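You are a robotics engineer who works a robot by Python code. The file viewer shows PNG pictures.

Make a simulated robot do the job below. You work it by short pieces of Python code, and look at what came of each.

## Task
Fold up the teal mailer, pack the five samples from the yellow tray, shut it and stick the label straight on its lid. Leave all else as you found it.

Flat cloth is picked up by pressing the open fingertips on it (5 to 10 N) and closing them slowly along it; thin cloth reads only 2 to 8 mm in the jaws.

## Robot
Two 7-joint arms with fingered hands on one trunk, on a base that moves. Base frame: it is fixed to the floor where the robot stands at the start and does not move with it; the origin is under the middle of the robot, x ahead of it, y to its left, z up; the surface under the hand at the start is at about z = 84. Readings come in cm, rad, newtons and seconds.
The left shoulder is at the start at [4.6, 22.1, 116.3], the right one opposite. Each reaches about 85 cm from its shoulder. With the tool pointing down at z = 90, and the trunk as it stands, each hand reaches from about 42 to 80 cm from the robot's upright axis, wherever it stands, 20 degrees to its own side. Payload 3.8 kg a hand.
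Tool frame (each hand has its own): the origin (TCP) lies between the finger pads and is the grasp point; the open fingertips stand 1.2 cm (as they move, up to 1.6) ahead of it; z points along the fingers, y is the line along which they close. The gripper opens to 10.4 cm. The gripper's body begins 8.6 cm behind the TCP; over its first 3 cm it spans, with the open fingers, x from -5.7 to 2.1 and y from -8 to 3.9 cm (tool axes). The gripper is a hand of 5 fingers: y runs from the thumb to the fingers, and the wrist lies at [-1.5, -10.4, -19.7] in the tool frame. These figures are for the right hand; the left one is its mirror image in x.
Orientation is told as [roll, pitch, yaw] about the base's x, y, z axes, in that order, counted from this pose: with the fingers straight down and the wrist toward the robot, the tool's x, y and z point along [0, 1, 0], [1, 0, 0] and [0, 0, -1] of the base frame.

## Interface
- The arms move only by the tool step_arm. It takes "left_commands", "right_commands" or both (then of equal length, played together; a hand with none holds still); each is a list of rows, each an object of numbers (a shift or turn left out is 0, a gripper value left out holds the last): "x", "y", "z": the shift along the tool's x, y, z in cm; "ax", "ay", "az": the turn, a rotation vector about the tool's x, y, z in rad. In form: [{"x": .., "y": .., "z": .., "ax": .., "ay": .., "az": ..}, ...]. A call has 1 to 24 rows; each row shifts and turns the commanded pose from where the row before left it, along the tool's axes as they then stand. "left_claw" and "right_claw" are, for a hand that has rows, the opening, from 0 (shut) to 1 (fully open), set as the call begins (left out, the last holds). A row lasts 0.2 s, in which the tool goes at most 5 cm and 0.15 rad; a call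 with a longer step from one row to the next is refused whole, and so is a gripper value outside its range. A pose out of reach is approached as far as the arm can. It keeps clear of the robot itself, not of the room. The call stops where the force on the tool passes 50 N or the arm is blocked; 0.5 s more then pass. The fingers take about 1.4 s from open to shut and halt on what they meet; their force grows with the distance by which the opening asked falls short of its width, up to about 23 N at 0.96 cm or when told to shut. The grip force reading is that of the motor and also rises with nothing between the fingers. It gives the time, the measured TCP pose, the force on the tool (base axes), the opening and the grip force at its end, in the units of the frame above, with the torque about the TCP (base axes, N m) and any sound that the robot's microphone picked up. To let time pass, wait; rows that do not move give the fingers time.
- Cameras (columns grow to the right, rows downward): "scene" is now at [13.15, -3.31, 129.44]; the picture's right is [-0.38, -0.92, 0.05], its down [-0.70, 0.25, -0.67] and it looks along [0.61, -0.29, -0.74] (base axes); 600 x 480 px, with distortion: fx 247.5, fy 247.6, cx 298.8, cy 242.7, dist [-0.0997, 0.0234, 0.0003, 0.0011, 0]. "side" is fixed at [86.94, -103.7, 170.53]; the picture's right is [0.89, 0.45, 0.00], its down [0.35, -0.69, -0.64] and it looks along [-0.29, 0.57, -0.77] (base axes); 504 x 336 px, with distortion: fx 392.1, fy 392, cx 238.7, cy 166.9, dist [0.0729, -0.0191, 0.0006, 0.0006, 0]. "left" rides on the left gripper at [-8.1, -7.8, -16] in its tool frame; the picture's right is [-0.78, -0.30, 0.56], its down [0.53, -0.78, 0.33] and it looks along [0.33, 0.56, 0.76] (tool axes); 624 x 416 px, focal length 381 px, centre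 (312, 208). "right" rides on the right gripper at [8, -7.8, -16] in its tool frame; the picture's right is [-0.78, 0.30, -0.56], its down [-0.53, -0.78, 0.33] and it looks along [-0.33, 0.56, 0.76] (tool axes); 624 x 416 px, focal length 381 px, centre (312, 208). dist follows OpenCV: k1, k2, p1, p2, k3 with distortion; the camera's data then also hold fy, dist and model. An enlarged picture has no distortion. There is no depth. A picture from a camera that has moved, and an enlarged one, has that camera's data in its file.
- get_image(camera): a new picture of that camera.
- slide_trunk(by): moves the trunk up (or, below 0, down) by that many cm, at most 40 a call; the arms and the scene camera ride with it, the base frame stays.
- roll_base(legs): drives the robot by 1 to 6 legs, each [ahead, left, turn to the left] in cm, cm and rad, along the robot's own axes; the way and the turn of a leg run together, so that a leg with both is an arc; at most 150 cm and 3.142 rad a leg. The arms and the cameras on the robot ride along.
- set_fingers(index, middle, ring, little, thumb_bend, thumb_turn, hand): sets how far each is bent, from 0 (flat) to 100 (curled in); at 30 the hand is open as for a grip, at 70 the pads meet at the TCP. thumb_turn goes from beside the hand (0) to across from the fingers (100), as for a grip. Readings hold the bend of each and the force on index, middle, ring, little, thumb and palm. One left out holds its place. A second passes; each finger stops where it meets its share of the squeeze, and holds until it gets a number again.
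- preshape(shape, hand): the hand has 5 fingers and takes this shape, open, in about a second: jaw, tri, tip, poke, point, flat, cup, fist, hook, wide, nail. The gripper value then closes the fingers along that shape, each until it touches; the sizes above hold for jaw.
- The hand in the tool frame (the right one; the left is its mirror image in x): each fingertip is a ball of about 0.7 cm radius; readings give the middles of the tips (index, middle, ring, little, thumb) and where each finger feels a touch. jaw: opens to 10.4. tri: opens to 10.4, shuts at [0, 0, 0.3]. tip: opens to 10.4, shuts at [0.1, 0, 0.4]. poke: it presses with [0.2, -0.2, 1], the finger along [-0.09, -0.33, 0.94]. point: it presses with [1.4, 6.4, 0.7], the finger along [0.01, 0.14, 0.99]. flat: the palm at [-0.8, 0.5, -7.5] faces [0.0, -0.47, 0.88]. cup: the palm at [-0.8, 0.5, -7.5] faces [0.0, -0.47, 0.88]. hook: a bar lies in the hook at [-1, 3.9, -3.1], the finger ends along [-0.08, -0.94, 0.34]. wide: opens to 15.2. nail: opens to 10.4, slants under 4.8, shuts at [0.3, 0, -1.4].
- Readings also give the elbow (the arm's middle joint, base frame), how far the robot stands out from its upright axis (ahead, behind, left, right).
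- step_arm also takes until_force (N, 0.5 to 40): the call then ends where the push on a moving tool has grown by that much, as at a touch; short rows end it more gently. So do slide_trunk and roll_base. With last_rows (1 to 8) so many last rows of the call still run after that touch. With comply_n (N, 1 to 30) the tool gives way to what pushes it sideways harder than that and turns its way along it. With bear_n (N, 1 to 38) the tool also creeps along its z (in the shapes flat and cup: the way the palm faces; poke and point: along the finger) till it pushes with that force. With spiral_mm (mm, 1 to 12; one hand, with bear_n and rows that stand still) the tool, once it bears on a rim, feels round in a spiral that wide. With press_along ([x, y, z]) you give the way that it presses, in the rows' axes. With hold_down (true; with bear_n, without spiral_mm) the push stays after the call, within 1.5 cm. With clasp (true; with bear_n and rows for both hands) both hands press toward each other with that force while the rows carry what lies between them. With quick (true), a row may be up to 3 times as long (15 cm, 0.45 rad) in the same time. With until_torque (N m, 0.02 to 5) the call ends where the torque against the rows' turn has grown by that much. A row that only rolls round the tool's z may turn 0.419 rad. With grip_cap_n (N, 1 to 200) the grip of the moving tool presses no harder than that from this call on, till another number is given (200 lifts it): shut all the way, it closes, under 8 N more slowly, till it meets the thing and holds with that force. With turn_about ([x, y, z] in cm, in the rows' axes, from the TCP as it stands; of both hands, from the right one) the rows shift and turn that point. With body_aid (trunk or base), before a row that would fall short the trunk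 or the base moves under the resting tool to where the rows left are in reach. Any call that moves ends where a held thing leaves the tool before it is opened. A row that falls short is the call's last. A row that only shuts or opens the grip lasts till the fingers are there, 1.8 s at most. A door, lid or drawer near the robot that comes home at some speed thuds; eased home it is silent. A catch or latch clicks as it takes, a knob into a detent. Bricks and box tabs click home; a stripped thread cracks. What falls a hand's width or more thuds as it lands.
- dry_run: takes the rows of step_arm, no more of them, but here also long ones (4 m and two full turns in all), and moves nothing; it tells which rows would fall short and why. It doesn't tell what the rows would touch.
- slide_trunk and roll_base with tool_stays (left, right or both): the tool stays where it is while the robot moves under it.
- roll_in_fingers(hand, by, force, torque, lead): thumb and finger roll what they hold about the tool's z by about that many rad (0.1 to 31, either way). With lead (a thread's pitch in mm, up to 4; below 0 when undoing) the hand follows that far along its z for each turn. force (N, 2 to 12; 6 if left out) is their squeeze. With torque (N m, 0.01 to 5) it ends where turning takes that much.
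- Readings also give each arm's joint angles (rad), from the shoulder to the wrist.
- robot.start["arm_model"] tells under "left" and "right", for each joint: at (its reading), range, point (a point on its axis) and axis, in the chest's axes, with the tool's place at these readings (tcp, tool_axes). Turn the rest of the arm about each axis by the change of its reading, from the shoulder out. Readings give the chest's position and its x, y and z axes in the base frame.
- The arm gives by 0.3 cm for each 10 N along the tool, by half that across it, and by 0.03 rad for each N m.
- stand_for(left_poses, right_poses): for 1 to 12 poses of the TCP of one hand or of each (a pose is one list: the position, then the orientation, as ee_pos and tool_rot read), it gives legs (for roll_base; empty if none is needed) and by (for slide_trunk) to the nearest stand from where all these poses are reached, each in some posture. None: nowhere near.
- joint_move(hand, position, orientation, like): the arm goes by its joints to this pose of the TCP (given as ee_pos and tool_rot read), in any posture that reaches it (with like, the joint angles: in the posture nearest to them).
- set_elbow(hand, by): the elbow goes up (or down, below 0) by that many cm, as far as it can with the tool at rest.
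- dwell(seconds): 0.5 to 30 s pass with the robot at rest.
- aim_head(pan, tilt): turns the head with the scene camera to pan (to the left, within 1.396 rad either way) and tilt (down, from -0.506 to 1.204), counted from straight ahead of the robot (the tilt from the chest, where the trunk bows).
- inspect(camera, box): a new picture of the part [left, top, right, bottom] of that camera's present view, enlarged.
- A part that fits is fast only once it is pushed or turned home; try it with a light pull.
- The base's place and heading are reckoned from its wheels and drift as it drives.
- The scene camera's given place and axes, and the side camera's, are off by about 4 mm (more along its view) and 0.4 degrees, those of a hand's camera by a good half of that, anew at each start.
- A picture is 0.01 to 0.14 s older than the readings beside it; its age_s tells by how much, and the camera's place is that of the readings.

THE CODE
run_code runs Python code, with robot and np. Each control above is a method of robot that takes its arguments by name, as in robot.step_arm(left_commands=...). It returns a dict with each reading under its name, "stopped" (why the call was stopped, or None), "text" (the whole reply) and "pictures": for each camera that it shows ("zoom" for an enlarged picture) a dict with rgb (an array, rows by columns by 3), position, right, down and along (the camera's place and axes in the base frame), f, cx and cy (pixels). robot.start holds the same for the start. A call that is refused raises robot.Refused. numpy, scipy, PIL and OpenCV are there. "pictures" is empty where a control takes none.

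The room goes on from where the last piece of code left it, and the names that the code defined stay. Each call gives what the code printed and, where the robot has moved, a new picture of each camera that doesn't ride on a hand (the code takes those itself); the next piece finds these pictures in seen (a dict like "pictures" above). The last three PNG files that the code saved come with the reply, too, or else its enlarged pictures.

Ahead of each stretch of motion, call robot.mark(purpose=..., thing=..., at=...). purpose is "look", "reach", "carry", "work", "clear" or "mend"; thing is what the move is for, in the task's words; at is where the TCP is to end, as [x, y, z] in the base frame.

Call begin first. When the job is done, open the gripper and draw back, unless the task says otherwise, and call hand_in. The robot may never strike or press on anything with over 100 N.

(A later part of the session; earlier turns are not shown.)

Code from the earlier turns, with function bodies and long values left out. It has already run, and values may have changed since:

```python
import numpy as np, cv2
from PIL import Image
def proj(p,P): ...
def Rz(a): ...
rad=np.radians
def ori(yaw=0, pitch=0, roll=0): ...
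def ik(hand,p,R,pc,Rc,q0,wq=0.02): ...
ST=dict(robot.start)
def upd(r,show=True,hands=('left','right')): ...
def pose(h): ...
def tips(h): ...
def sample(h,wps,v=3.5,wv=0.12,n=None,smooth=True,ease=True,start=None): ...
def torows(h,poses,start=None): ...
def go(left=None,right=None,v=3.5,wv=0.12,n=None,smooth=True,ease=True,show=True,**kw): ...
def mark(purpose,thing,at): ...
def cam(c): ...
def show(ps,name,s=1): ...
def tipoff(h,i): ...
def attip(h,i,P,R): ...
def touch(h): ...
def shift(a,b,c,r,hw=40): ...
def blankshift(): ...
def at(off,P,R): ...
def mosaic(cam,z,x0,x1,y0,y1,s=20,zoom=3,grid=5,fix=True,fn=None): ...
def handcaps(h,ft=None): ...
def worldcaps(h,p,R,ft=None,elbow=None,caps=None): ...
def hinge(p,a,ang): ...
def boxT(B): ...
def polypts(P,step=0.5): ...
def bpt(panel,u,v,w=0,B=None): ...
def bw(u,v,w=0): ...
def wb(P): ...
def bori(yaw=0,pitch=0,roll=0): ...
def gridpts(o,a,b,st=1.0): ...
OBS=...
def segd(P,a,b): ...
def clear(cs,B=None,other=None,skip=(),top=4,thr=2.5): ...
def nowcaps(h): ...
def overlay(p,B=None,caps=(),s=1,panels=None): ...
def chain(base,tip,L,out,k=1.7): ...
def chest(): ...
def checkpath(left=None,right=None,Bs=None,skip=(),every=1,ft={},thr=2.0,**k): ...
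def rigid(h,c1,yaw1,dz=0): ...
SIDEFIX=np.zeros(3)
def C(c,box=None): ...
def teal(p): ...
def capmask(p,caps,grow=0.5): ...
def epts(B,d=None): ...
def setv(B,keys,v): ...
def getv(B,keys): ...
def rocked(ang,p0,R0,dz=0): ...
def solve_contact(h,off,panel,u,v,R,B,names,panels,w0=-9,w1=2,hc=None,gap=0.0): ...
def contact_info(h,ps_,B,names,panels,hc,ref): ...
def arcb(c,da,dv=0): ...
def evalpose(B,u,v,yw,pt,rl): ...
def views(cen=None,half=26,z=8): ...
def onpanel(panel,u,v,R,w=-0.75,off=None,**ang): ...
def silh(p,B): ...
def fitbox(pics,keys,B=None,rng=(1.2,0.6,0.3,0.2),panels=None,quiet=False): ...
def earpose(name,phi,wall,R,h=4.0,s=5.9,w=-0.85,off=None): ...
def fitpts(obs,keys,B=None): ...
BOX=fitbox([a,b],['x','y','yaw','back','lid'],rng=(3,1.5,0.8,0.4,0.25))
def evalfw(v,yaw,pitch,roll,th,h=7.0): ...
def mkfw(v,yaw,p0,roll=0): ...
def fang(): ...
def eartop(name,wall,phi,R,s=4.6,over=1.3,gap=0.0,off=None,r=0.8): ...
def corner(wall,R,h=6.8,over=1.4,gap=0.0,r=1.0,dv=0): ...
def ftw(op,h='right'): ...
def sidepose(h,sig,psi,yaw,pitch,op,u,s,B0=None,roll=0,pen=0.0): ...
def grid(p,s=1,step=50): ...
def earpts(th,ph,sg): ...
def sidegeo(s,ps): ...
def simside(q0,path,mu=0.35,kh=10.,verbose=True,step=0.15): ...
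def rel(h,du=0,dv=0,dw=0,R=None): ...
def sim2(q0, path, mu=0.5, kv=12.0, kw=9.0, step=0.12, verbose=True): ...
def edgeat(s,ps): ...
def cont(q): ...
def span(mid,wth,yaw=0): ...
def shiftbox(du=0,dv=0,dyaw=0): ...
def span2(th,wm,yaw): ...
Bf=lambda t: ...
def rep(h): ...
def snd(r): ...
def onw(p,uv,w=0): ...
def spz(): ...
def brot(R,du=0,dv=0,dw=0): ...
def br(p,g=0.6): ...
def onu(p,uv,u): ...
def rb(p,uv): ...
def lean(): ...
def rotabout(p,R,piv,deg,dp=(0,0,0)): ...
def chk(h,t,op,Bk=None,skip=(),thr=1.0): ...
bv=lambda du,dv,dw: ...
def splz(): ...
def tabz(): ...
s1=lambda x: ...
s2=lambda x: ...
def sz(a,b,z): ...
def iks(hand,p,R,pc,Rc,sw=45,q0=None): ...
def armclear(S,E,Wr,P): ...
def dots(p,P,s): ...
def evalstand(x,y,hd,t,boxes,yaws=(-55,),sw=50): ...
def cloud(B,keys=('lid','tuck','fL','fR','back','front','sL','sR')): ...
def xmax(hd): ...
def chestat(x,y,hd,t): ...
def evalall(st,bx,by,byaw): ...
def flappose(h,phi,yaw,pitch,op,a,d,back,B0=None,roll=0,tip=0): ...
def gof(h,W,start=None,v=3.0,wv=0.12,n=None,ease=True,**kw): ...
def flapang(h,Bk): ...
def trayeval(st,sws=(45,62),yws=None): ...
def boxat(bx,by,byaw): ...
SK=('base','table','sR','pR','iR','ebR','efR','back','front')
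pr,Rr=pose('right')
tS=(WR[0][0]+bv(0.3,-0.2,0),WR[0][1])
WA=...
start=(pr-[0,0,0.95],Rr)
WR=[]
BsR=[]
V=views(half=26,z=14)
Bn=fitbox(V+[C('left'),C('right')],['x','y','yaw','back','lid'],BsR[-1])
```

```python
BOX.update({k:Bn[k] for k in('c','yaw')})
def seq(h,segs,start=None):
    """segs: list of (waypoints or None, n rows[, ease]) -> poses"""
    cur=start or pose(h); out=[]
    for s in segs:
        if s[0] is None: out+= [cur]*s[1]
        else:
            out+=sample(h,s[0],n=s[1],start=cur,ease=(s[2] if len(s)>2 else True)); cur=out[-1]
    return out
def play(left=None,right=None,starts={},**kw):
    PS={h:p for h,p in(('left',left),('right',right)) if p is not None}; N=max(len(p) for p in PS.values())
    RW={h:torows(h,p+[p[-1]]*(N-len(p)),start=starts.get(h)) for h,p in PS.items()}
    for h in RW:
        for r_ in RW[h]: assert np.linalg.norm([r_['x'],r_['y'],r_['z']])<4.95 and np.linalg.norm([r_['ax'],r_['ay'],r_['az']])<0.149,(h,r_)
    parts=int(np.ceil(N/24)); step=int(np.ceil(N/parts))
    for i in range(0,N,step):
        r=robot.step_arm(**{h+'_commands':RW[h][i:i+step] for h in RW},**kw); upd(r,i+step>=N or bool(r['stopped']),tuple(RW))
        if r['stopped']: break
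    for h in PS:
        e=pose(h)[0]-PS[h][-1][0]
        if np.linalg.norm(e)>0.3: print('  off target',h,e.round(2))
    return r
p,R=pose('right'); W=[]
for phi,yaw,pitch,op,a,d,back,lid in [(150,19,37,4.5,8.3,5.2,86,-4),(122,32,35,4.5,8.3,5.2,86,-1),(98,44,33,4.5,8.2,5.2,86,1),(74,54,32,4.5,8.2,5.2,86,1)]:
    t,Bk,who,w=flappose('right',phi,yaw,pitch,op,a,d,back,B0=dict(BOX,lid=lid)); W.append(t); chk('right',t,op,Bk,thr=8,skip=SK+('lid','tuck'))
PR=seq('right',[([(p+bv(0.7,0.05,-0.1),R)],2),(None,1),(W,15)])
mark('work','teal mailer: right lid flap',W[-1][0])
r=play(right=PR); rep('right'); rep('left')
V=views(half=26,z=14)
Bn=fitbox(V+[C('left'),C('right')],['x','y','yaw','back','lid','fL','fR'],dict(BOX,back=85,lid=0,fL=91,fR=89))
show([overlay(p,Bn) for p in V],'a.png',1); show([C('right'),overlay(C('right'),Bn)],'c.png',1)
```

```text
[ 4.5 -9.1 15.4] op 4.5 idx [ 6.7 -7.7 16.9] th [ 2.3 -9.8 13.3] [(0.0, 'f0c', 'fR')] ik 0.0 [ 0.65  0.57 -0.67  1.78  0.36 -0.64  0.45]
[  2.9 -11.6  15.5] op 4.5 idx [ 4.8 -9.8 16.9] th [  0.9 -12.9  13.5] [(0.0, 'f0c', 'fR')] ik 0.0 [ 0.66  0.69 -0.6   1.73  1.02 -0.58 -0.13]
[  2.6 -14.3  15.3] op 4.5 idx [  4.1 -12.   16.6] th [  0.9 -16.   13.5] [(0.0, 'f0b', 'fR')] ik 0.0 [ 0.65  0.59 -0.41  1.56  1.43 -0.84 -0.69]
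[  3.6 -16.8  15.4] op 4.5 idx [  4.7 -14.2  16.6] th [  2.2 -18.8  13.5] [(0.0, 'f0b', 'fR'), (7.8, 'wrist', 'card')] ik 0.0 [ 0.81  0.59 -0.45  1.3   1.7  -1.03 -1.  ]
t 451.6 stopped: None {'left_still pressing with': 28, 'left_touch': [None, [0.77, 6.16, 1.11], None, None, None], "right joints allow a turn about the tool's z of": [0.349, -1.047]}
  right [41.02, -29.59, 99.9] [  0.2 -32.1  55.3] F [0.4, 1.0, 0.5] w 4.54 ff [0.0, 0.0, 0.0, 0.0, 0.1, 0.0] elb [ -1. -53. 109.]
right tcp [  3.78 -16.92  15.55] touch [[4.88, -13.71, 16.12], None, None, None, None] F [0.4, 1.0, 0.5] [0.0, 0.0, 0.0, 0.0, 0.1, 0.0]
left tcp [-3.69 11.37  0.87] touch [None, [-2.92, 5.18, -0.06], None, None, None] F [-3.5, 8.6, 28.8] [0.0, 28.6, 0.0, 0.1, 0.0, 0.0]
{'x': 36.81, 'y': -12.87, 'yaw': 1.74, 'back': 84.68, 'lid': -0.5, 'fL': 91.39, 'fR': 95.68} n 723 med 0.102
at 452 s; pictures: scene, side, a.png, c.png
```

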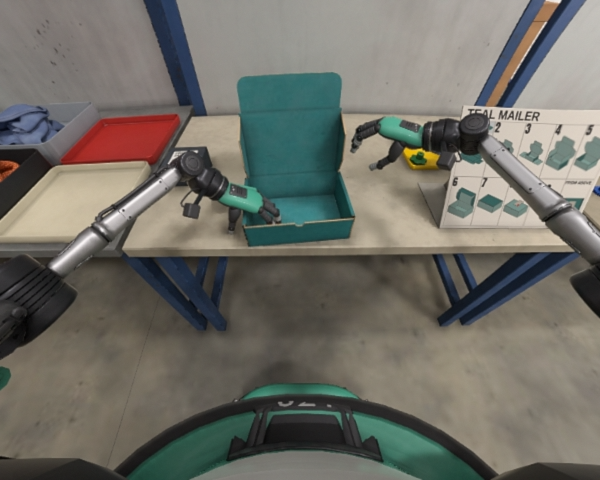

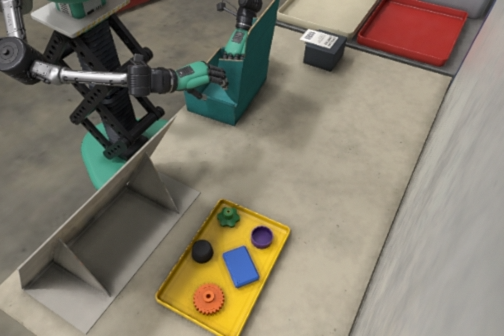

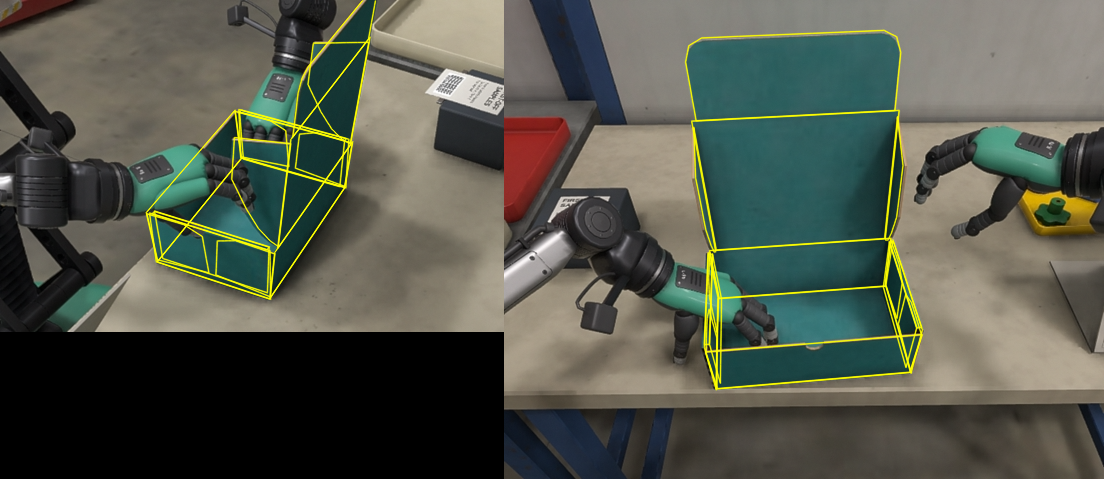

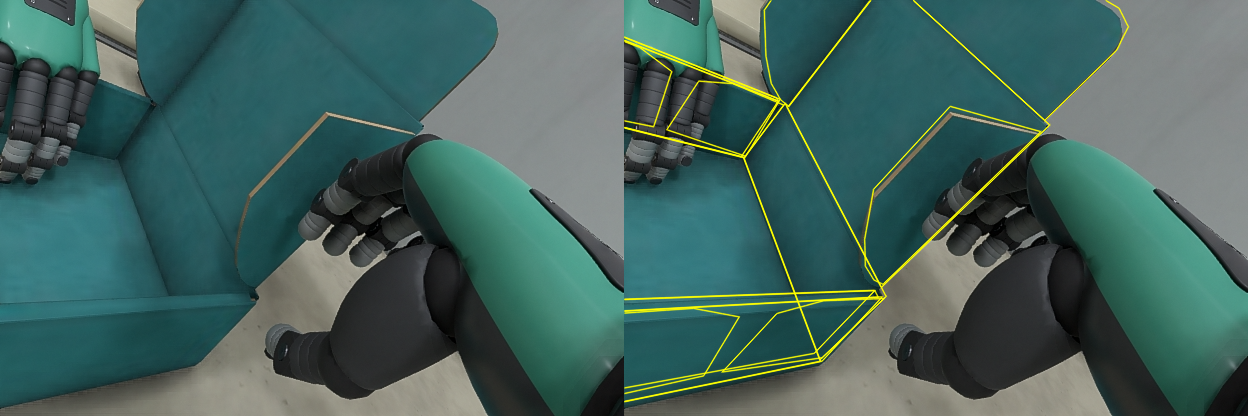

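```python
BOX.update({k:Bn[k] for k in('c','yaw','back','lid','fL')}); BOX['fR']=94
bx_,by_,bh_=ST['robot x, y, heading']; print(bx_,by_,bh_)
def rob(x,y,z): 
    bx_,by_,bh_=ST['robot x, y, heading']; return np.array([bx_,by_,0])+Rz(bh_)@np.array([x,y,z],float)
tR=(rob(30,-20,102),ori(np.degrees(bh_)+72,35))
pl,Rl=pose('left'); startL=(pl+[0.12,-0.3,-1.65],Rl)
tL=(bw(-3.9,12.45,2.4),bori(-90,0))
checkpath(right=[(bw(-8,-18,16.5),bori(58,33)),tR],thr=5,skip=('table',),v=3.6)
chk('right',tR,4.5,thr=6); chk('left',tL,0.8,thr=2,skip=('table',))
print(robot.dry_run(right_commands=torows('right',seq('right',[([(bw(-8,-18,16.5),bori(58,33)),tR],10)])))['text'])
```

```text
-19.86 -9.66 -0.074
0 right [(2.5, 'f0b', 'fR')]
1 right [(3.3, 'f1b', 'fR')]
2 right [(4.9, 'f1b', 'fR')]
[-28.8 -18.1  17.6] op 4.5 idx [-28.3 -15.4  19. ] th [-29.7 -20.2  15.7] [] ik 0.0 [ 1.29  1.9  -1.61  2.35  2.86 -0.74 -1.74]
[-3.9 12.4  2.4] op 0.8 idx [-4.5 11.4  2. ] th [-3.9 13.6  2.1] [(-0.1, 'f0c', 'iL'), (-0.1, 'thc', 'sL'), (0.1, 'thc', 'efL'), (0.4, 'tha', 'pL'), (0.9, 'f3c', 'ebL'), (1.3, 'f0c', 'base')] ik 0.0 [ 0.92  0.67 -0.92  1.4   1.54 -1.24 -1.01]
every row is in reach
right fingertips at the last pose, as now bent (base frame): [[9.0, -29.1, 103.3], [10.6, -29.6, 103.4], [12.0, -30.4, 103.7], [13.1, -31.5, 104.8], [7.6, -33.9, 99.9]]
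at 452 s; pictures: scene, side
```

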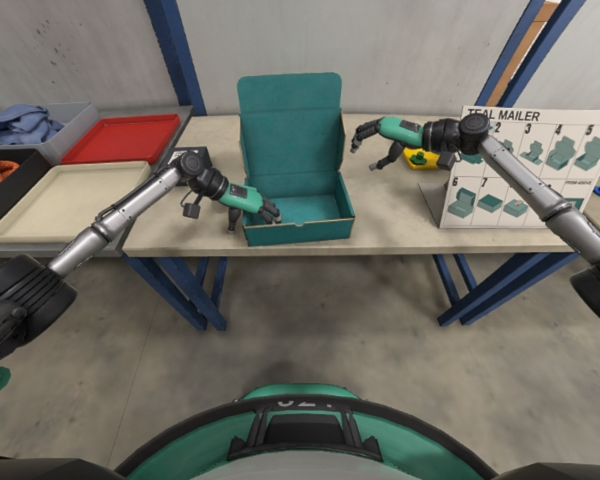

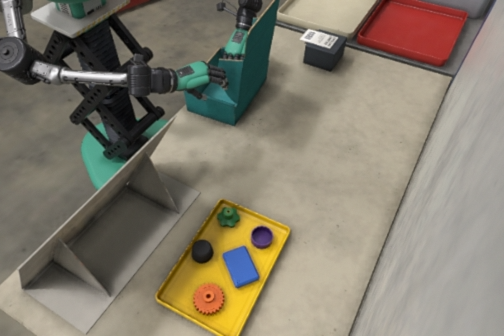

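```python
pc,Rc=chest()
for x,y,z,yw,pt in [(30,-20,102,72,35),(35,-20,99,50,35),(36,-22,99,55,30),(34,-22,98,60,25),(34,-24,97,55,20),(35,-25,98,60,35),(38,-20,101,50,30)]:
    t=(rob(x,y,z),ori(np.degrees(bh_)+yw,pt))
    for sw in(45,62):
        q,e,S,E,Wr,s=iks('right',*t,pc,Rc,sw,q0=np.array(ST['right_joint angles'])); print((x,y,z,yw,pt),'e%.1f r%.0f'%(e,np.linalg.norm(Wr-S)),q.round(2),E.round(),Wr.round())
print(ST['right_joint angles'])
```

```text
(30, -20, 102, 72, 35) e0.0 r30 [-0.43  0.64  0.56  2.35  1.96 -1.32 -1.02] [-28. -50. 101.] [  2. -51. 112.]
(30, -20, 102, 72, 35) e0.0 r30 [-0.64  0.88  0.63  2.35  2.16 -1.09 -1.15] [-30. -55. 107.] [  2. -51. 112.]
(35, -20, 99, 50, 35) e0.1 r28 [ 2.24  2.13 -2.52  2.42  2.01 -0.51 -1.03] [-31. -57. 112.] [  1. -47. 109.]
(35, -20, 99, 50, 35) e0.0 r28 [ 2.24  2.13 -2.52  2.42  2.01 -0.51 -1.03] [-31. -57. 112.] [  1. -47. 109.]
(36, -22, 99, 55, 30) e0.1 r30 [ 2.36  2.07 -2.52  2.32  2.02 -0.69 -0.99] [-28. -58. 112.] [  4. -50. 111.]
(36, -22, 99, 55, 30) e0.0 r30 [ 2.36  2.07 -2.52  2.32  2.02 -0.69 -0.99] [-28. -58. 112.] [  4. -50. 111.]
(34, -22, 98, 60, 25) e0.1 r30 [ 2.39  2.09 -2.52  2.33  1.96 -0.82 -0.96] [-28. -58. 111.] [  4. -50. 111.]
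(34, -22, 98, 60, 25) e0.0 r30 [ 2.39  2.08 -2.52  2.33  1.96 -0.82 -0.97] [-28. -58. 111.] [  4. -50. 111.]
(34, -24, 97, 55, 20) e0.0 r30 [ 2.44  2.17 -2.52  2.35  1.76 -0.91 -0.8 ] [-29. -56. 109.] [  3. -50. 112.]
(34, -24, 97, 55, 20) e0.0 r30 [ 2.43  2.17 -2.52  2.35  1.76 -0.9  -0.8 ] [-29. -56. 109.] [  3. -50. 112.]
(35, -25, 98, 60, 35) e0.0 r34 [-0.41  0.62  0.54  2.18  1.88 -1.21 -1.09] [-28. -50. 100.] [  3. -54. 108.]
(35, -25, 98, 60, 35) e0.0 r34 [-0.61  0.86  0.56  2.18  2.1  -0.99 -1.21] [-30. -54. 106.] [  3. -54. 108.]
(38, -20, 101, 50, 30) e0.0 r29 [ 2.37  1.97 -2.52  2.38  1.85 -0.53 -0.71] [-26. -59. 113.] [  4. -47. 113.]
(38, -20, 101, 50, 30) e0.0 r29 [ 2.37  1.96 -2.52  2.38  1.85 -0.53 -0.71] [-26. -59. 113.] [  4. -47. 113.]
[0.979, 0.766, -0.82, 1.302, 2.025, -0.84, -1.063]
at 452 s; pictures: none, as the robot has not moved
```

```python
def track(h,PS,pc,Rc,sw=55,q0=None,pr=True,every=2):
    q=np.array(ST[h+'_joint angles']) if q0 is None else q0; out=[]
    for i,t in enumerate(PS):
        q,e,S,E,Wr,s=iks(h,*t,pc,Rc,sw,q0=q); out.append((q,e,S,E,Wr))
        if pr and (i%every==0 or i==len(PS)-1): print('  ',i,'e%.1f r%.0f'%(e,np.linalg.norm(Wr-S)),q.round(2),E.round())
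    return out
for x,y,z,yw,pt in [(36,-22,99,45,48),(38,-18,98,45,50)]:
    t=(rob(x,y,z),ori(np.degrees(bh_)+yw,pt)); print(x,y,z,yw,pt)
    track('right',seq('right',[([t],10)]),pc,Rc,50)
```

```text
36 -22 99 45 48
   0 e0.0 r51 [ 0.77  0.71 -0.53  1.41  1.81 -0.92 -0.98] [ -3. -51. 106.]
   2 e0.0 r46 [ 0.5   0.79 -0.34  1.67  1.79 -0.84 -0.93] [ -9. -53. 104.]
   4 e0.0 r40 [ 0.09  0.83 -0.03  1.95  1.79 -0.76 -0.93] [-17. -54. 102.]
   6 e0.0 r34 [-0.33  0.74  0.27  2.17  1.86 -0.72 -1.05] [-26. -52. 101.]
   8 e0.0 r31 [-0.57  0.62  0.44  2.29  1.96 -0.73 -1.19] [-32. -49. 102.]
   9 e0.0 r30 [-0.65  0.55  0.49  2.33  2.01 -0.75 -1.25] [-34. -47. 102.]
38 -18 98 45 50
   0 e0.0 r51 [ 0.78  0.71 -0.54  1.41  1.82 -0.91 -0.98] [ -3. -51. 106.]
   2 e0.0 r46 [ 0.53  0.78 -0.38  1.65  1.78 -0.82 -0.93] [ -8. -53. 103.]
   4 e0.0 r40 [ 0.14  0.81 -0.13  1.93  1.77 -0.7  -0.93] [-16. -53. 102.]
   6 e0.0 r35 [-0.24  0.76  0.11  2.15  1.83 -0.61 -1.04] [-24. -52. 101.]
   8 e0.0 r32 [-0.49  0.68  0.25  2.27  1.94 -0.58 -1.21] [-29. -50. 101.]
   9 e0.0 r31 [-0.58  0.63  0.29  2.31  1.99 -0.58 -1.29] [-32. -49. 102.]
at 452 s; pictures: none, as the robot has not moved
```

```python
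tR=(rob(37,-20,99),ori(np.degrees(bh_)+45,48))
PR=seq('right',[([(bw(-6,-18.5,15.5),bori(53,36)),tR],9)])
PL=seq('left',[([tL],2,False)],start=startL)
mark('reach','teal mailer',tL[0])
r=play(left=PL,right=PR,starts={'left':startL},left_claw=0.0,grip_cap_n=12); rep('left')
V=views(half=26,z=10)
Bn=fitbox(V+[C('left'),C('right')],['x','y','yaw','back','lid'],BOX)
show([overlay(p,Bn) for p in V],'a.png',1); show([C('left'),C('right')],'c.png',1)
print(ST['right_joint angles'],ST['stands out'])
```

```text
t 455.1 stopped: None {'left_touch': [None, None, [2.69, 0.07, 0.07], None, None], "left joints allow a turn about the tool's z of": [2.094, -2.443], "right joints allow a turn about the tool's z of": [0.524, -3.316]}
  left [31.95, -0.44, 86.9] [ -1.    3.5 -88.4] F [1.6, 0.0, 0.0] w 1.14 ff [0.3, 0.1, 0.5, 0.0, 0.3, 0.0] elb [  6.  27. 107.]
  right [15.84, -32.12, 98.9] [  0.1 -47.8  40.8] F [0.2, 0.2, -0.2] w 4.54 ff [0.0, 0.1, 0.1, 0.0, 0.1, 0.0] elb [-32. -55. 108.]
  off target left [-0.59  0.11  0.15]
  off target right [ 0.28  0.22 -0.1 ]
left tcp [-4.48 12.57  2.55] touch [None, None, [-1.79, 12.51, 2.43], None, None] F [1.6, 0.0, 0.0] [0.3, 0.1, 0.5, 0.0, 0.3, 0.0]
{'x': 36.69, 'y': -12.64, 'yaw': 1.52, 'back': 85.3, 'lid': -1.82} n 799 med 0.105
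[-0.806, 0.916, 0.431, 2.351, 2.419, -0.398, -1.552] [57.6, 37.8, 46.3, 53.8]
at 455 s; pictures: scene, side, a.png, c.png
```

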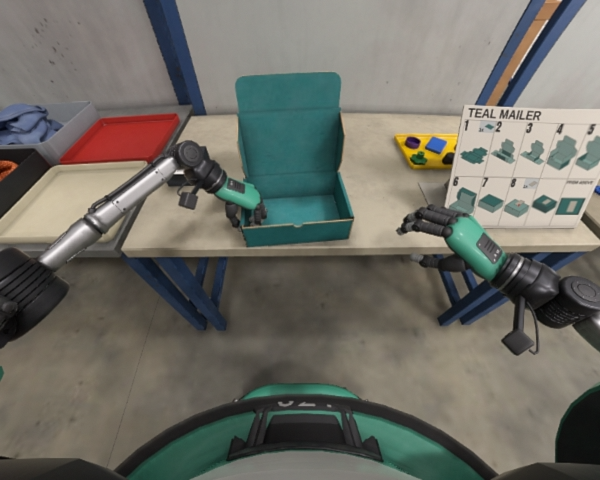

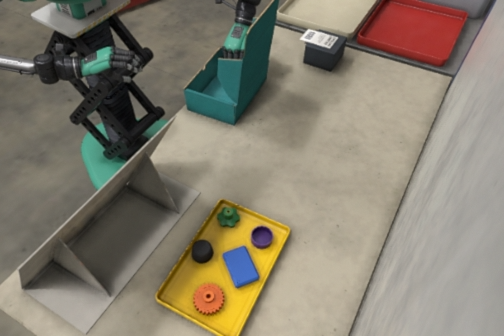

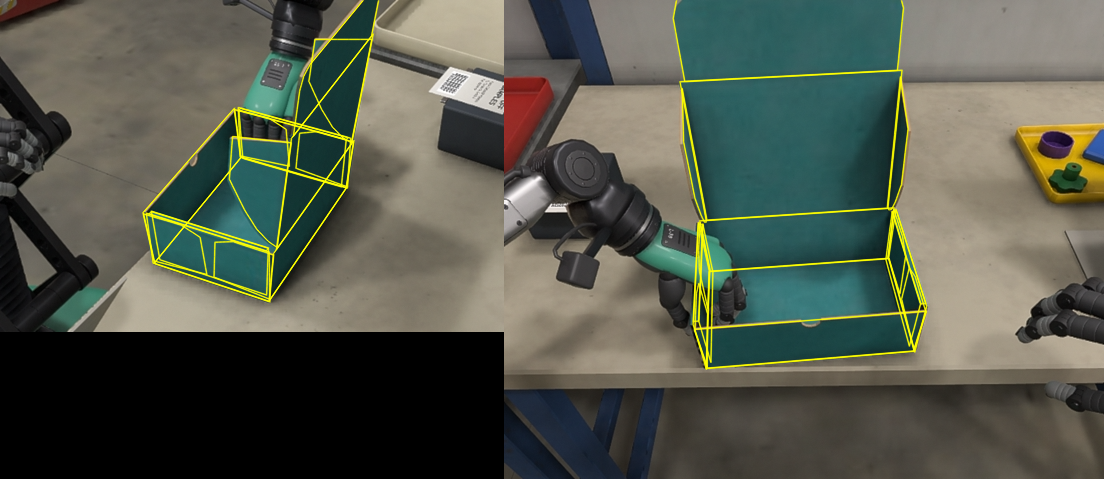

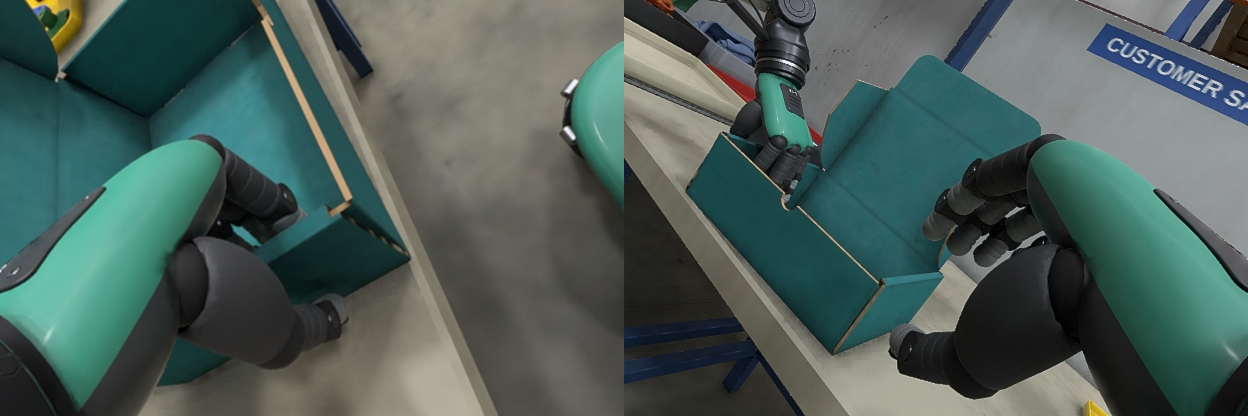

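```python
r=robot.get_image(camera='left'); print([k for k in r if k!='pictures'])
print({k:r[k] for k in r if k.startswith('left_')})
BOX.update({k:Bn[k] for k in('c','yaw','back','lid')})
```

```text
['stopped', 'text', 'taken']
{}
at 455 s; pictures: none, as the robot has not moved
```

```python
mark('carry','teal mailer',bw(-4.4+28,12.5-5,2.5))
r=upd(robot.slide_trunk(by=-5,tool_stays='left')); rep('left')
print(ST['trunk travel left (down, up)'],ST['chest position'],ST['left_grasp_force'],ST['left_fingertips'])
pl,Rl=pose('left'); pc,Rc=chest()
for du in(9,10,11,12):
    q,e,el,wr=ik('left',pl+bv(du,-1,0),Rl,pc,Rc,np.array(ST['left_joint angles'])); print(du,round(e,2),q.round(2))
```

```text
t 456.6 stopped: None {'left_touch': [[-0.55, 0.11, 0.53], [1.12, 0.21, 0.44], None, None, [0.09, -0.89, 0.16]]}
  left [32.08, -0.44, 86.89] [ -1.1   3.6 -88.1] F [0.1, 1.2, -0.4] w 0.56 ff [7.5, 1.8, 0.2, 0.0, 9.8, 0.0] elb [  7.  28. 103.]
  right [15.54, -32.11, 94.03] [ -0.1 -47.9  40.7] F [0.0, -0.2, 1.3] w 4.54 ff [0.1, 0.0, 0.0, 0.0, 0.1, 0.0] elb [-32. -43.  94.]
left tcp [-4.28 12.31  2.54] touch [[-4.84, 12.23, 2.02], [-3.17, 12.14, 2.07], None, None, [-4.2, 13.21, 2.43]] F [0.1, 1.2, -0.4] [7.5, 1.8, 0.2, 0.0, 9.8, 0.0]
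[-24.0, 21.6] [-19.07, -9.94, 116.69] 12.1 [[-0.51, 0.48, 0.5], [1.05, 0.57, 0.27], [2.68, 0.76, 0.0], [4.28, 4.23, -1.32], [0.02, -1.41, 0.34]]
9 0.0 [ 1.22  0.46 -0.93  1.02  1.52 -1.41 -1.08]
10 0.0 [ 1.25  0.42 -0.93  0.94  1.51 -1.41 -1.12]
11 0.0 [ 1.28  0.38 -0.93  0.85  1.51 -1.42 -1.16]
12 0.0 [ 1.31  0.34 -0.93  0.74  1.51 -1.42 -1.21]
at 457 s; pictures: scene, side
```

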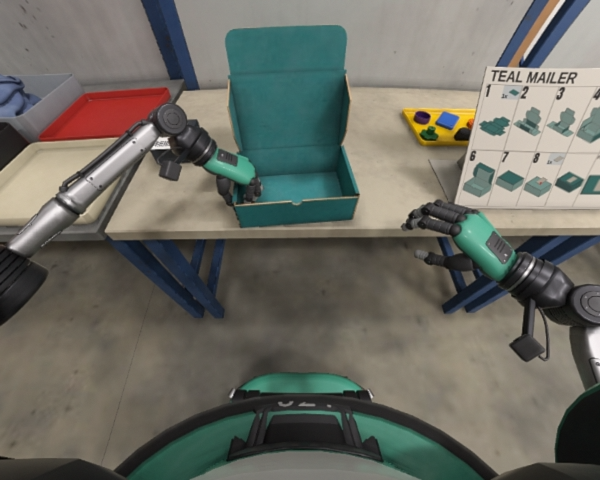

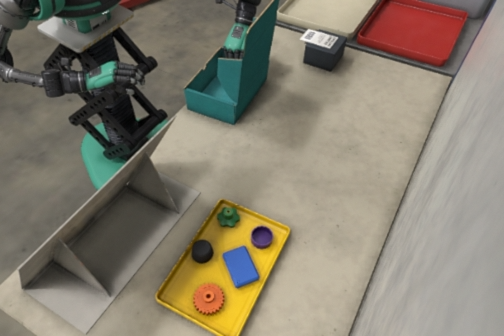

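```python
def carryB(B0,p0,R0,p1,R1):
    dR=R1@R0.T; dy=np.arctan2(dR[1,0],dR[0,0]); c=p1+Rz(dy)@(B0['c']-p0); c[2]=84.35
    return dict(B0,c=c,yaw=B0['yaw']+dy)
p0,R0=pose('left')
mark('carry','teal mailer',[61.5,-6.3,86.9])
r=upd(robot.roll_base(legs=[[17.3,-2.0,-0.04]])); print(ST['robot x, y, heading'])
BOX=carryB(BOX,p0,R0,*pose('left')); print(BOX['c'],np.degrees(BOX['yaw']))
if not r['stopped']:
    p0,R0=pose('left'); Bt=dict(BOX,c=np.array([65.5,-19,84.35]),yaw=rad(-3)); dy=Bt['yaw']-BOX['yaw']
    t=(Bt['c']+Rz(dy)@(p0-BOX['c']),Rz(dy)@R0); print(t[0],p0)
    r=go(left=[t],v=2.2); BOX=carryB(BOX,p0,R0,*pose('left')); print(BOX['c'],np.degrees(BOX['yaw']))
V=views(half=26,z=10)
show([overlay(p,BOX) for p in V],'a.png',1); show([overlay(C('left'),BOX),overlay(C('right'),BOX)],'c.png',1)
```

```text
t 458.6 stopped: None {'left_touch': [[-0.53, 0.02, 0.48], [1.12, 0.13, 0.4], [2.76, 0.15, 0.05], None, [0.02, -0.83, 0.15]]}
  left [49.23, -5.86, 86.93] [ -1.1   3.6 -90.5] F [1.1, 0.2, 1.7] w 0.55 ff [7.4, 2.0, 1.0, 0.0, 10.4, 0.0] elb [ 25.  23. 103.]
  right [31.44, -36.91, 94.08] [  0.  -48.   38.7] F [-0.3, 0.3, -0.2] w 4.54 ff [0.0, 0.0, 0.0, 0.0, 0.1, 0.0] elb [-16. -46.  93.]
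[-3.31, -13.38, -0.107]
[ 53.333 -18.234  84.35 ] -0.8257771421641918
[61.87  -6.479 86.93 ] [49.23 -5.86 86.93]
t 460.9 stopped: None {'left_touch': [[-0.54, 0.05, 0.47], [1.14, 0.13, 0.4], [2.78, 0.17, -0.01], None, [0.11, -0.85, 0.13]], "left joints allow a turn about the tool's z of": [0.0, -2.967]}
  left [61.83, -6.53, 86.9] [ -1.5   3.5 -92.8] F [-0.4, -0.2, -0.3] w 0.55 ff [7.3, 2.1, 1.2, 0.0, 10.6, 0.0] elb [ 32.  11. 108.]
[ 65.439 -19.057  84.35 ] -3.096643283369586
at 461 s; pictures: scene, side, a.png, c.png
```

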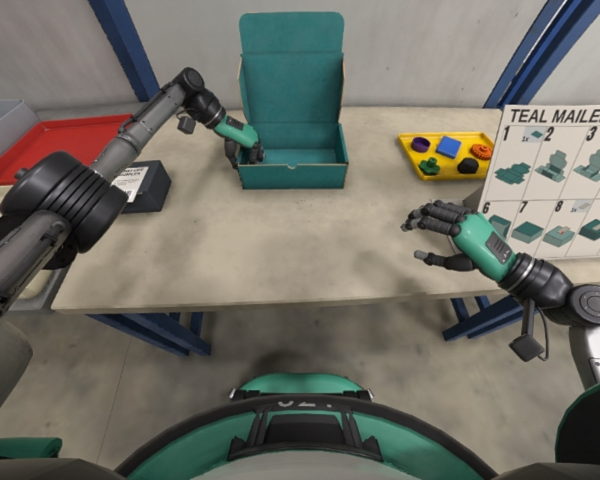

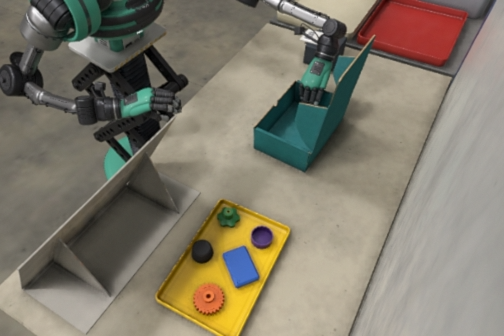

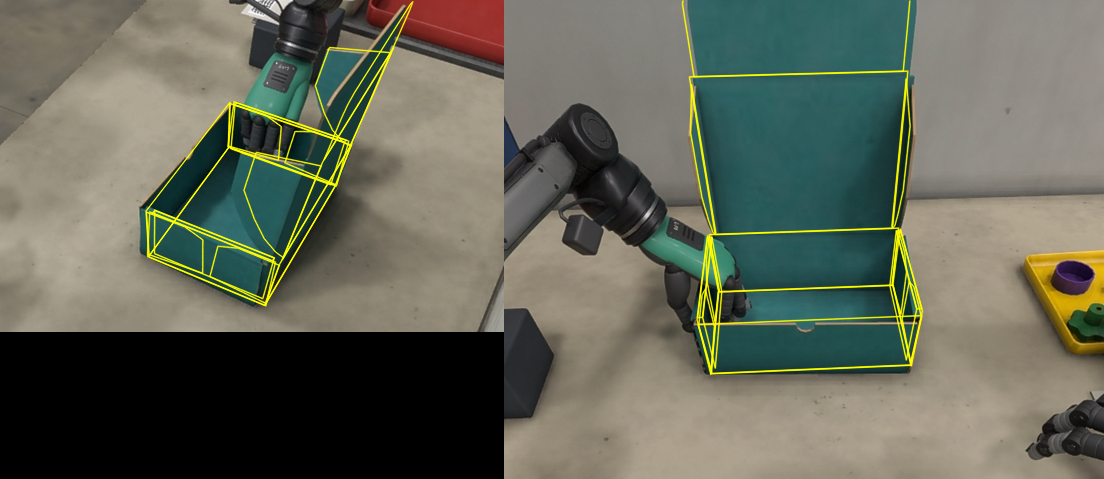

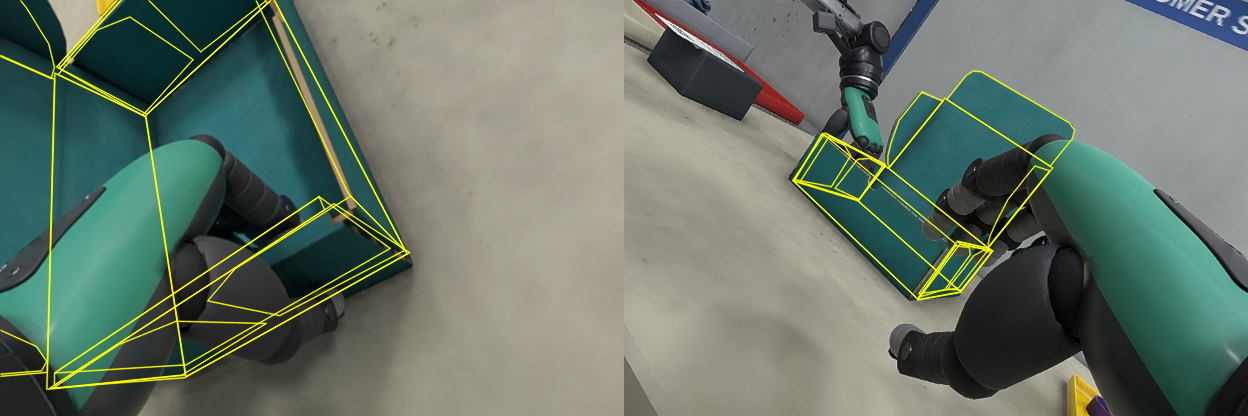

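```python
def reg(B0,keys=('x','y','yaw','back','lid'),cams=('left','right'),z=12,half=28):
    global SIDEFIX
    V=views(cen=B0['c']+[0,0,z],half=half); HP=[C(c) for c in cams]
    Ba=fitbox([V[1]]+HP,list(keys),B0); Bs_=fitbox([V[0]],['x','y','yaw'],Ba)
    return Ba,Bs_,V,HP
Ba,Bs_,V,HP=reg(BOX); print(SIDEFIX)
show([overlay(V[0],Bs_),overlay(V[1],Ba)],'a.png',1); show([overlay(p,Ba) for p in HP],'c.png',1)
tW=(np.array([57,-26,101.]),ori(-45,3))
q=np.array(ST['left_joint angles']); b0=np.array(ST['robot x, y, heading'])
for x,y,hd in [(b0[0],b0[1],h) for h in(-6,-20,-35,-48,-60)]+[(-3.3+1.3*s,b0[1]+(-41-b0[1])*s,-60) for s in(.33,.66,1)]:
    pc,Rc=chestat(x,y,rad(hd),0); q,e,S,E,Wr,s=iks('left',*tW,pc,Rc,55,q0=q); print(round(x,1),round(y,1),hd,'e%.1f r%.0f'%(e,np.linalg.norm(Wr-S)),q.round(2),E.round(),'disp %.1f box %.1f'%(armclear(S,E,Wr,OBS['disp']),armclear(S,E,Wr,cloud(Ba))))
```

```text
{'x': 64.76, 'y': -18.84, 'yaw': -6.06, 'back': 77.05, 'lid': 12.07} n 535 med 0.098
{'x': 65.08, 'y': -19.48, 'yaw': -6.32} n 251 med 0.052
[0. 0. 0.]
-3.3 -13.4 -6 e0.0 r53 [ 1.35  0.17 -0.93  1.31  0.89 -1.31  0.22] [ 32.   8. 108.] disp 18.9 box 20.3
-3.3 -13.4 -20 e0.0 r47 [ 1.23  0.52 -0.82  1.61  0.89 -1.39  0.34] [ 36.   9. 106.] disp 14.4 box 20.3
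-3.3 -13.4 -35 e0.0 r42 [ 0.97  0.88 -0.55  1.87  0.92 -1.45  0.43] [ 39.  10. 105.] disp 11.4 box 19.9
-3.3 -13.4 -48 e0.0 r37 [ 0.43  1.11  0.03  2.06  0.98 -1.46  0.47] [ 40.  11. 105.] disp 10.4 box 19.4
-3.3 -13.4 -60 e0.0 r34 [-0.35  1.08  0.86  2.19  1.05 -1.45  0.45] [ 39.  10. 105.] disp 10.9 box 19.7
-2.9 -22.5 -60 e0.0 r32 [-0.75  0.87  1.3   2.27  1.23 -1.39  0.25] [ 33.   7. 105.] disp 15.9 box 20.3
-2.4 -31.6 -60 e0.0 r32 [-0.92  0.65  1.54  2.25  1.42 -1.35 -0.01] [ 27.   2. 105.] disp 23.2 box 20.3
-2.0 -41.0 -60 e0.0 r35 [-1.    0.48  1.68  2.14  1.6  -1.37 -0.3 ] [ 22.  -7. 106.] disp 31.3 box 20.3
at 461 s; pictures: a.png, c.png
```

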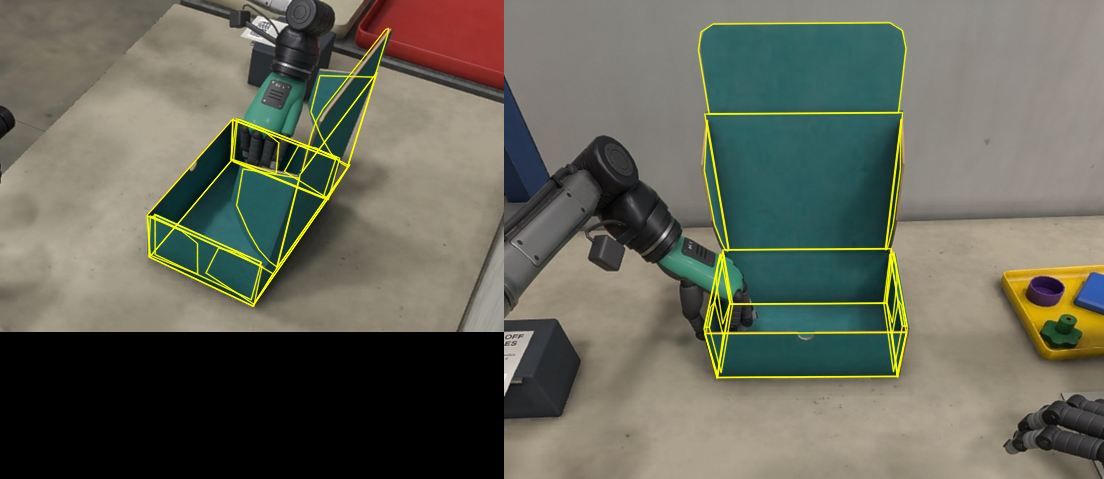

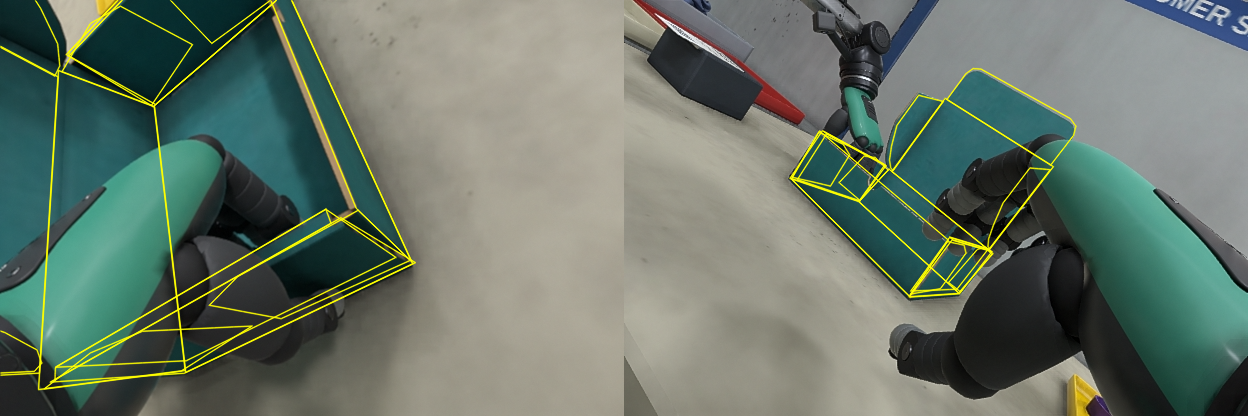

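```python
B0=dict(Ba,back=85,lid=0)
Bs_=fitbox([V[0]],['x','y','yaw','back','lid'],dict(B0,c=Bs_['c']))
Ba=fitbox([V[1]]+HP,['x','y','yaw'],dict(B0,back=Bs_['back'],lid=Bs_['lid']))
z=views(cen=Ba['c']+[0,0,8],half=16)[0]
show([z,overlay(z,Bs_)],'a.png',1.3)
```

```text
{'x': 65.09, 'y': -19.49, 'yaw': -6.39, 'back': 86.82, 'lid': -2.3} n 293 med 0.036
{'x': 64.77, 'y': -18.82, 'yaw': -6.09} n 528 med 0.118
at 461 s; pictures: a.png
```

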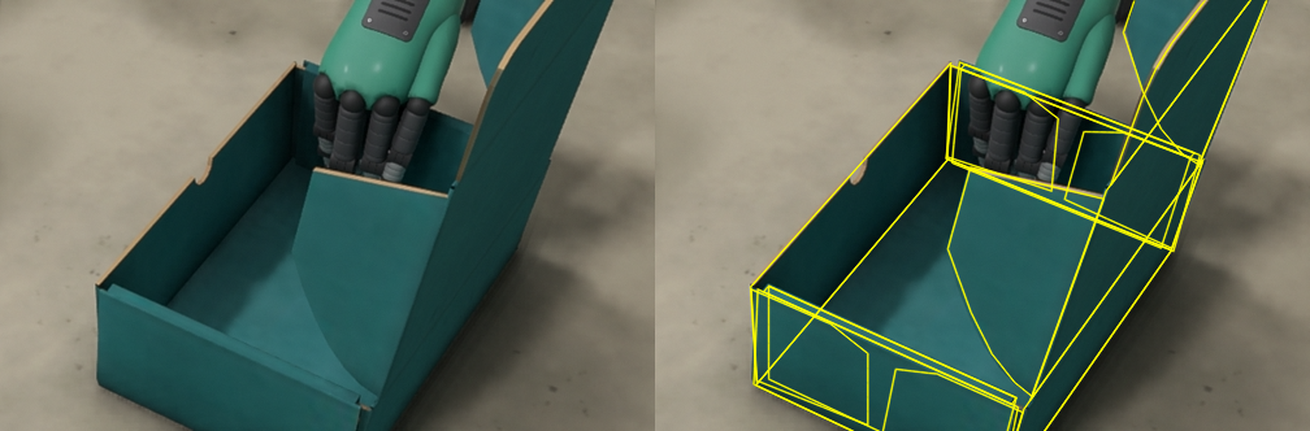

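```python
BOX=dict(Ba); SIDEFIX=np.array([-0.32,0.67,0.0])
tW=(np.array([52.5,-32,101.]),ori(-50,3))
WL=[(bw(-4.6,12.3,10.5),bori(-88,0)),(bw(-9,5,15),bori(-68,2)),tW]
checkpath(left=WL,ft={'left':ftw(7.5,'left')},skip=('table','base'),thr=2.5,v=3.8)
q=np.array(ST['left_joint angles'])
for x,y,hd in [(b0[0],b0[1],h) for h in(-6,-20,-35,-48,-60)]+[(-3.3+1.3*s,b0[1]+(-41-b0[1])*s,-60) for s in(.33,.66,1)]:
    pc,Rc=chestat(x,y,rad(hd),0); q,e,S,E,Wr,s=iks('left',*tW,pc,Rc,55,q0=q); print(round(x,1),round(y,1),hd,'e%.1f r%.0f'%(e,np.linalg.norm(Wr-S)),q.round(2),E.round(),'disp %.1f box %.1f'%(armclear(S,E,Wr,OBS['disp']),armclear(S,E,Wr,cloud(Ba))))
```

```text
0 left [(0.8, 'palm3', 'fL'), (2.3, 'thb', 'sL'), (2.4, 'thb', 'pL'), (2.5, 'thb', 'efL')]
1 left [(0.5, 'palm3', 'fL')]
2 left [(1.0, 'palm3', 'fL')]
3 left [(2.0, 'palm3', 'fL')]
-3.3 -13.4 -6 e0.0 r53 [ 1.34  0.05 -0.96  1.32  0.86 -1.33  0.25] [ 31.   4. 108.] disp 20.1 box 20.2
-3.3 -13.4 -20 e0.0 r47 [ 1.24  0.39 -0.87  1.61  0.85 -1.42  0.38] [ 36.   6. 106.] disp 15.4 box 20.2
-3.3 -13.4 -35 e0.0 r41 [ 1.06  0.75 -0.66  1.88  0.87 -1.48  0.49] [ 40.   6. 105.] disp 12.1 box 17.4
-3.3 -13.4 -48 e0.0 r37 [ 0.69  1.01 -0.26  2.08  0.91 -1.51  0.54] [ 42.   6. 104.] disp 10.8 box 15.9
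-3.3 -13.4 -60 e0.0 r33 [-0.01  1.11  0.48  2.24  0.98 -1.51  0.55] [ 42.   6. 104.] disp 10.7 box 15.8
-2.9 -22.5 -60 e0.0 r29 [-0.59  0.95  1.11  2.38  1.16 -1.45  0.38] [ 36.   5. 104.] disp 14.6 box 19.3
-2.4 -31.6 -60 e0.0 r28 [-0.86  0.69  1.45  2.42  1.37 -1.38  0.13] [ 29.   1. 105.] disp 22.1 box 20.2
-2.0 -41.0 -60 e0.0 r30 [-0.98  0.45  1.64  2.35  1.59 -1.38 -0.19] [ 21.  -7. 105.] disp 31.6 box 20.2
at 461 s; pictures: none, as the robot has not moved
```

```python
tW=(np.array([54,-36,101.]),ori(-62,3))
WL=[(bw(-5.0,12.3,5.5),bori(-88,-1)),(bw(-5.6,12.0,11),bori(-86,0)),(bw(-9.5,4,15.5),bori(-70,2)),tW]
checkpath(left=WL,ft={'left':ftw(7.5,'left')},skip=('table','base'),thr=2.5,v=3.8)
mark('clear','teal mailer',tW[0])
PL=seq('left',[(None,2),(WL,14)])
r=play(left=PL,left_claw=0.5,grip_cap_n=200)
V=views(half=26,z=10); show([overlay(p,BOX) for p in V],'a.png',1)
```

```text
0 left [(1.6, 'palm3', 'fL'), (2.3, 'thb', 'sL'), (2.4, 'tha', 'pL')]
1 left [(1.3, 'palm3', 'fL')]
2 left [(1.8, 'palm3', 'fL')]
t 465.9 stopped: None {"left joints allow a turn about the tool's z of": [0.524, -1.396]}
  left [54.29, -35.96, 100.85] [  0.5  -3.  -61.7] F [0.2, 0.2, -0.4] w 7.76 ff [0.0, 0.0, 0.0, 0.1, 0.1, 0.0] elb [ 32.   1. 112.]
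  off target left [ 0.29  0.04 -0.15]
at 466 s; pictures: scene, side, a.png
```

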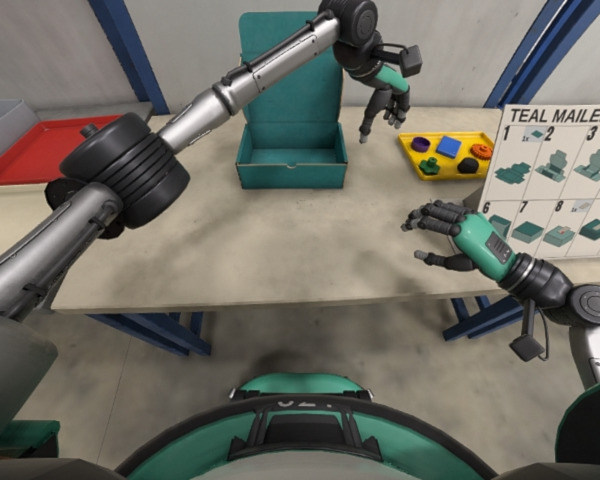

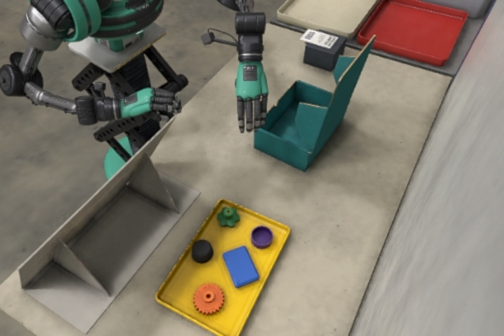

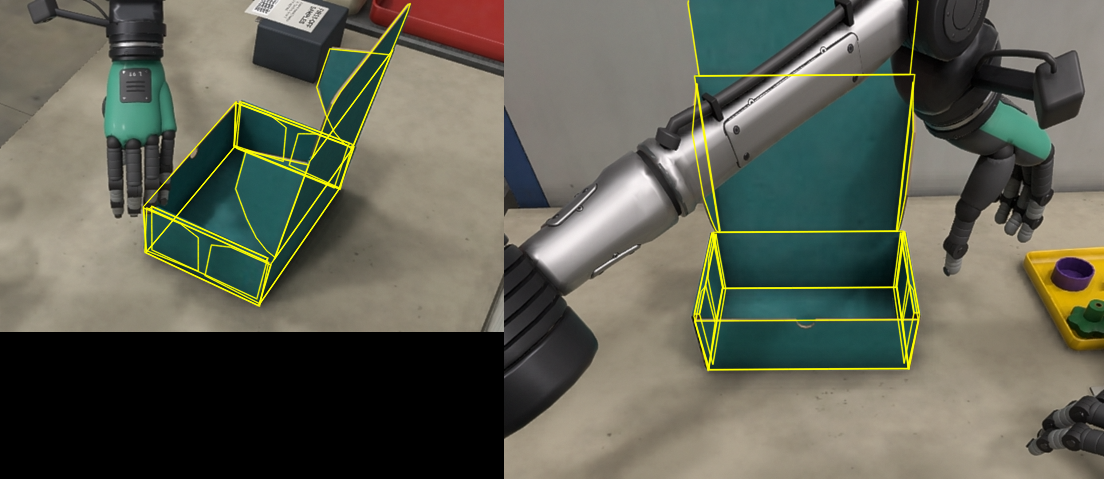

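```python
z=C('side',[20,20,230,200]); im=cv2.resize(z['rgb'],None,fx=2,fy=2,interpolation=cv2.INTER_CUBIC)
def dl(im,p,P,col,s=2):
    cv2.polylines(im,[np.round(proj(p,np.array(P,float))*s).astype(np.int32)],False,col,1,cv2.LINE_AA)
for zz,col in((84,(255,255,0)),(74,(0,255,255))):
    dl(im,z,[rob(a,b,zz) for a,b in[(-18.5,-15.5),(18.5,-15.5),(18.5,15.5),(-18.5,15.5),(-18.5,-15.5)]],col)
dl(im,z,[(28.1+0.066*y,y,84.1) for y in np.arange(-60,30,5)],(255,0,0))
Image.fromarray(im).save('a.png'); print(im.shape)
```

```text
(664, 1008, 3)
at 466 s; pictures: a.png
```

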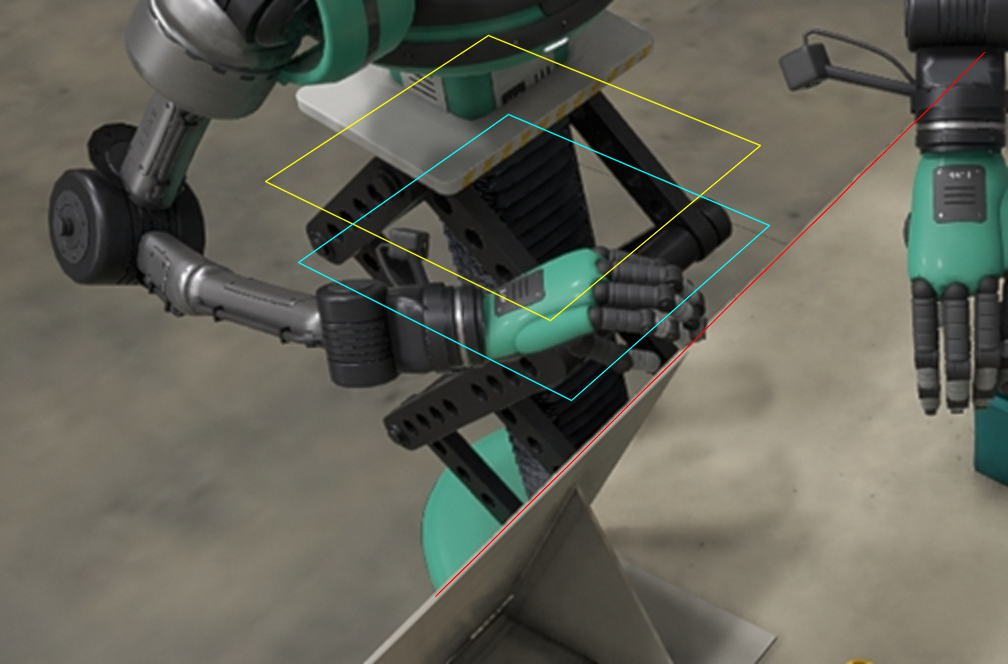

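```python
def legto(x,y,hd,b=None):
    b=np.array(ST['robot x, y, heading'] if b is None else b); d=Rz(-rad(hd))@np.array([x-b[0],y-b[1],0]); return [[0,0,float(rad(hd)-b[2])],[float(d[0]),float(d[1]),0]]
L=legto(-2.2,-40.5,-60); print(L)
mark('reach','the samples in the yellow tray',pose('left')[0])
r=upd(robot.roll_base(legs=L,tool_stays='left')); print(ST['robot x, y, heading'],ST['left_joint angles'],ST['head pan, tilt'])
```

```text
[[0, 0, -0.9401975511965976], [24.060269204671823, -12.58639129372359, 0]]
t 479.9 stopped: None {}
  left [53.72, -35.64, 100.74] [  0.2  -3.2 -62.1] F [0.3, 0.7, -0.8] w 7.76 ff [0.0, 0.0, 0.0, 0.0, 0.0, 0.0] elb [ 24.  -5. 115.]
  right [-2.36, -81.68, 93.99] [  0.  -47.9 -16.3] F [-0.5, 0.1, 0.2] w 4.54 ff [0.0, 0.0, 0.1, 0.0, 0.0, 0.0] elb [-38. -48.  93.]
[-2.86, -39.77, -1.069] [1.765, 2.562, -1.461, 2.246, 1.855, -1.058, -0.377] [-0.002, 0.848]
at 480 s; pictures: scene, side
```

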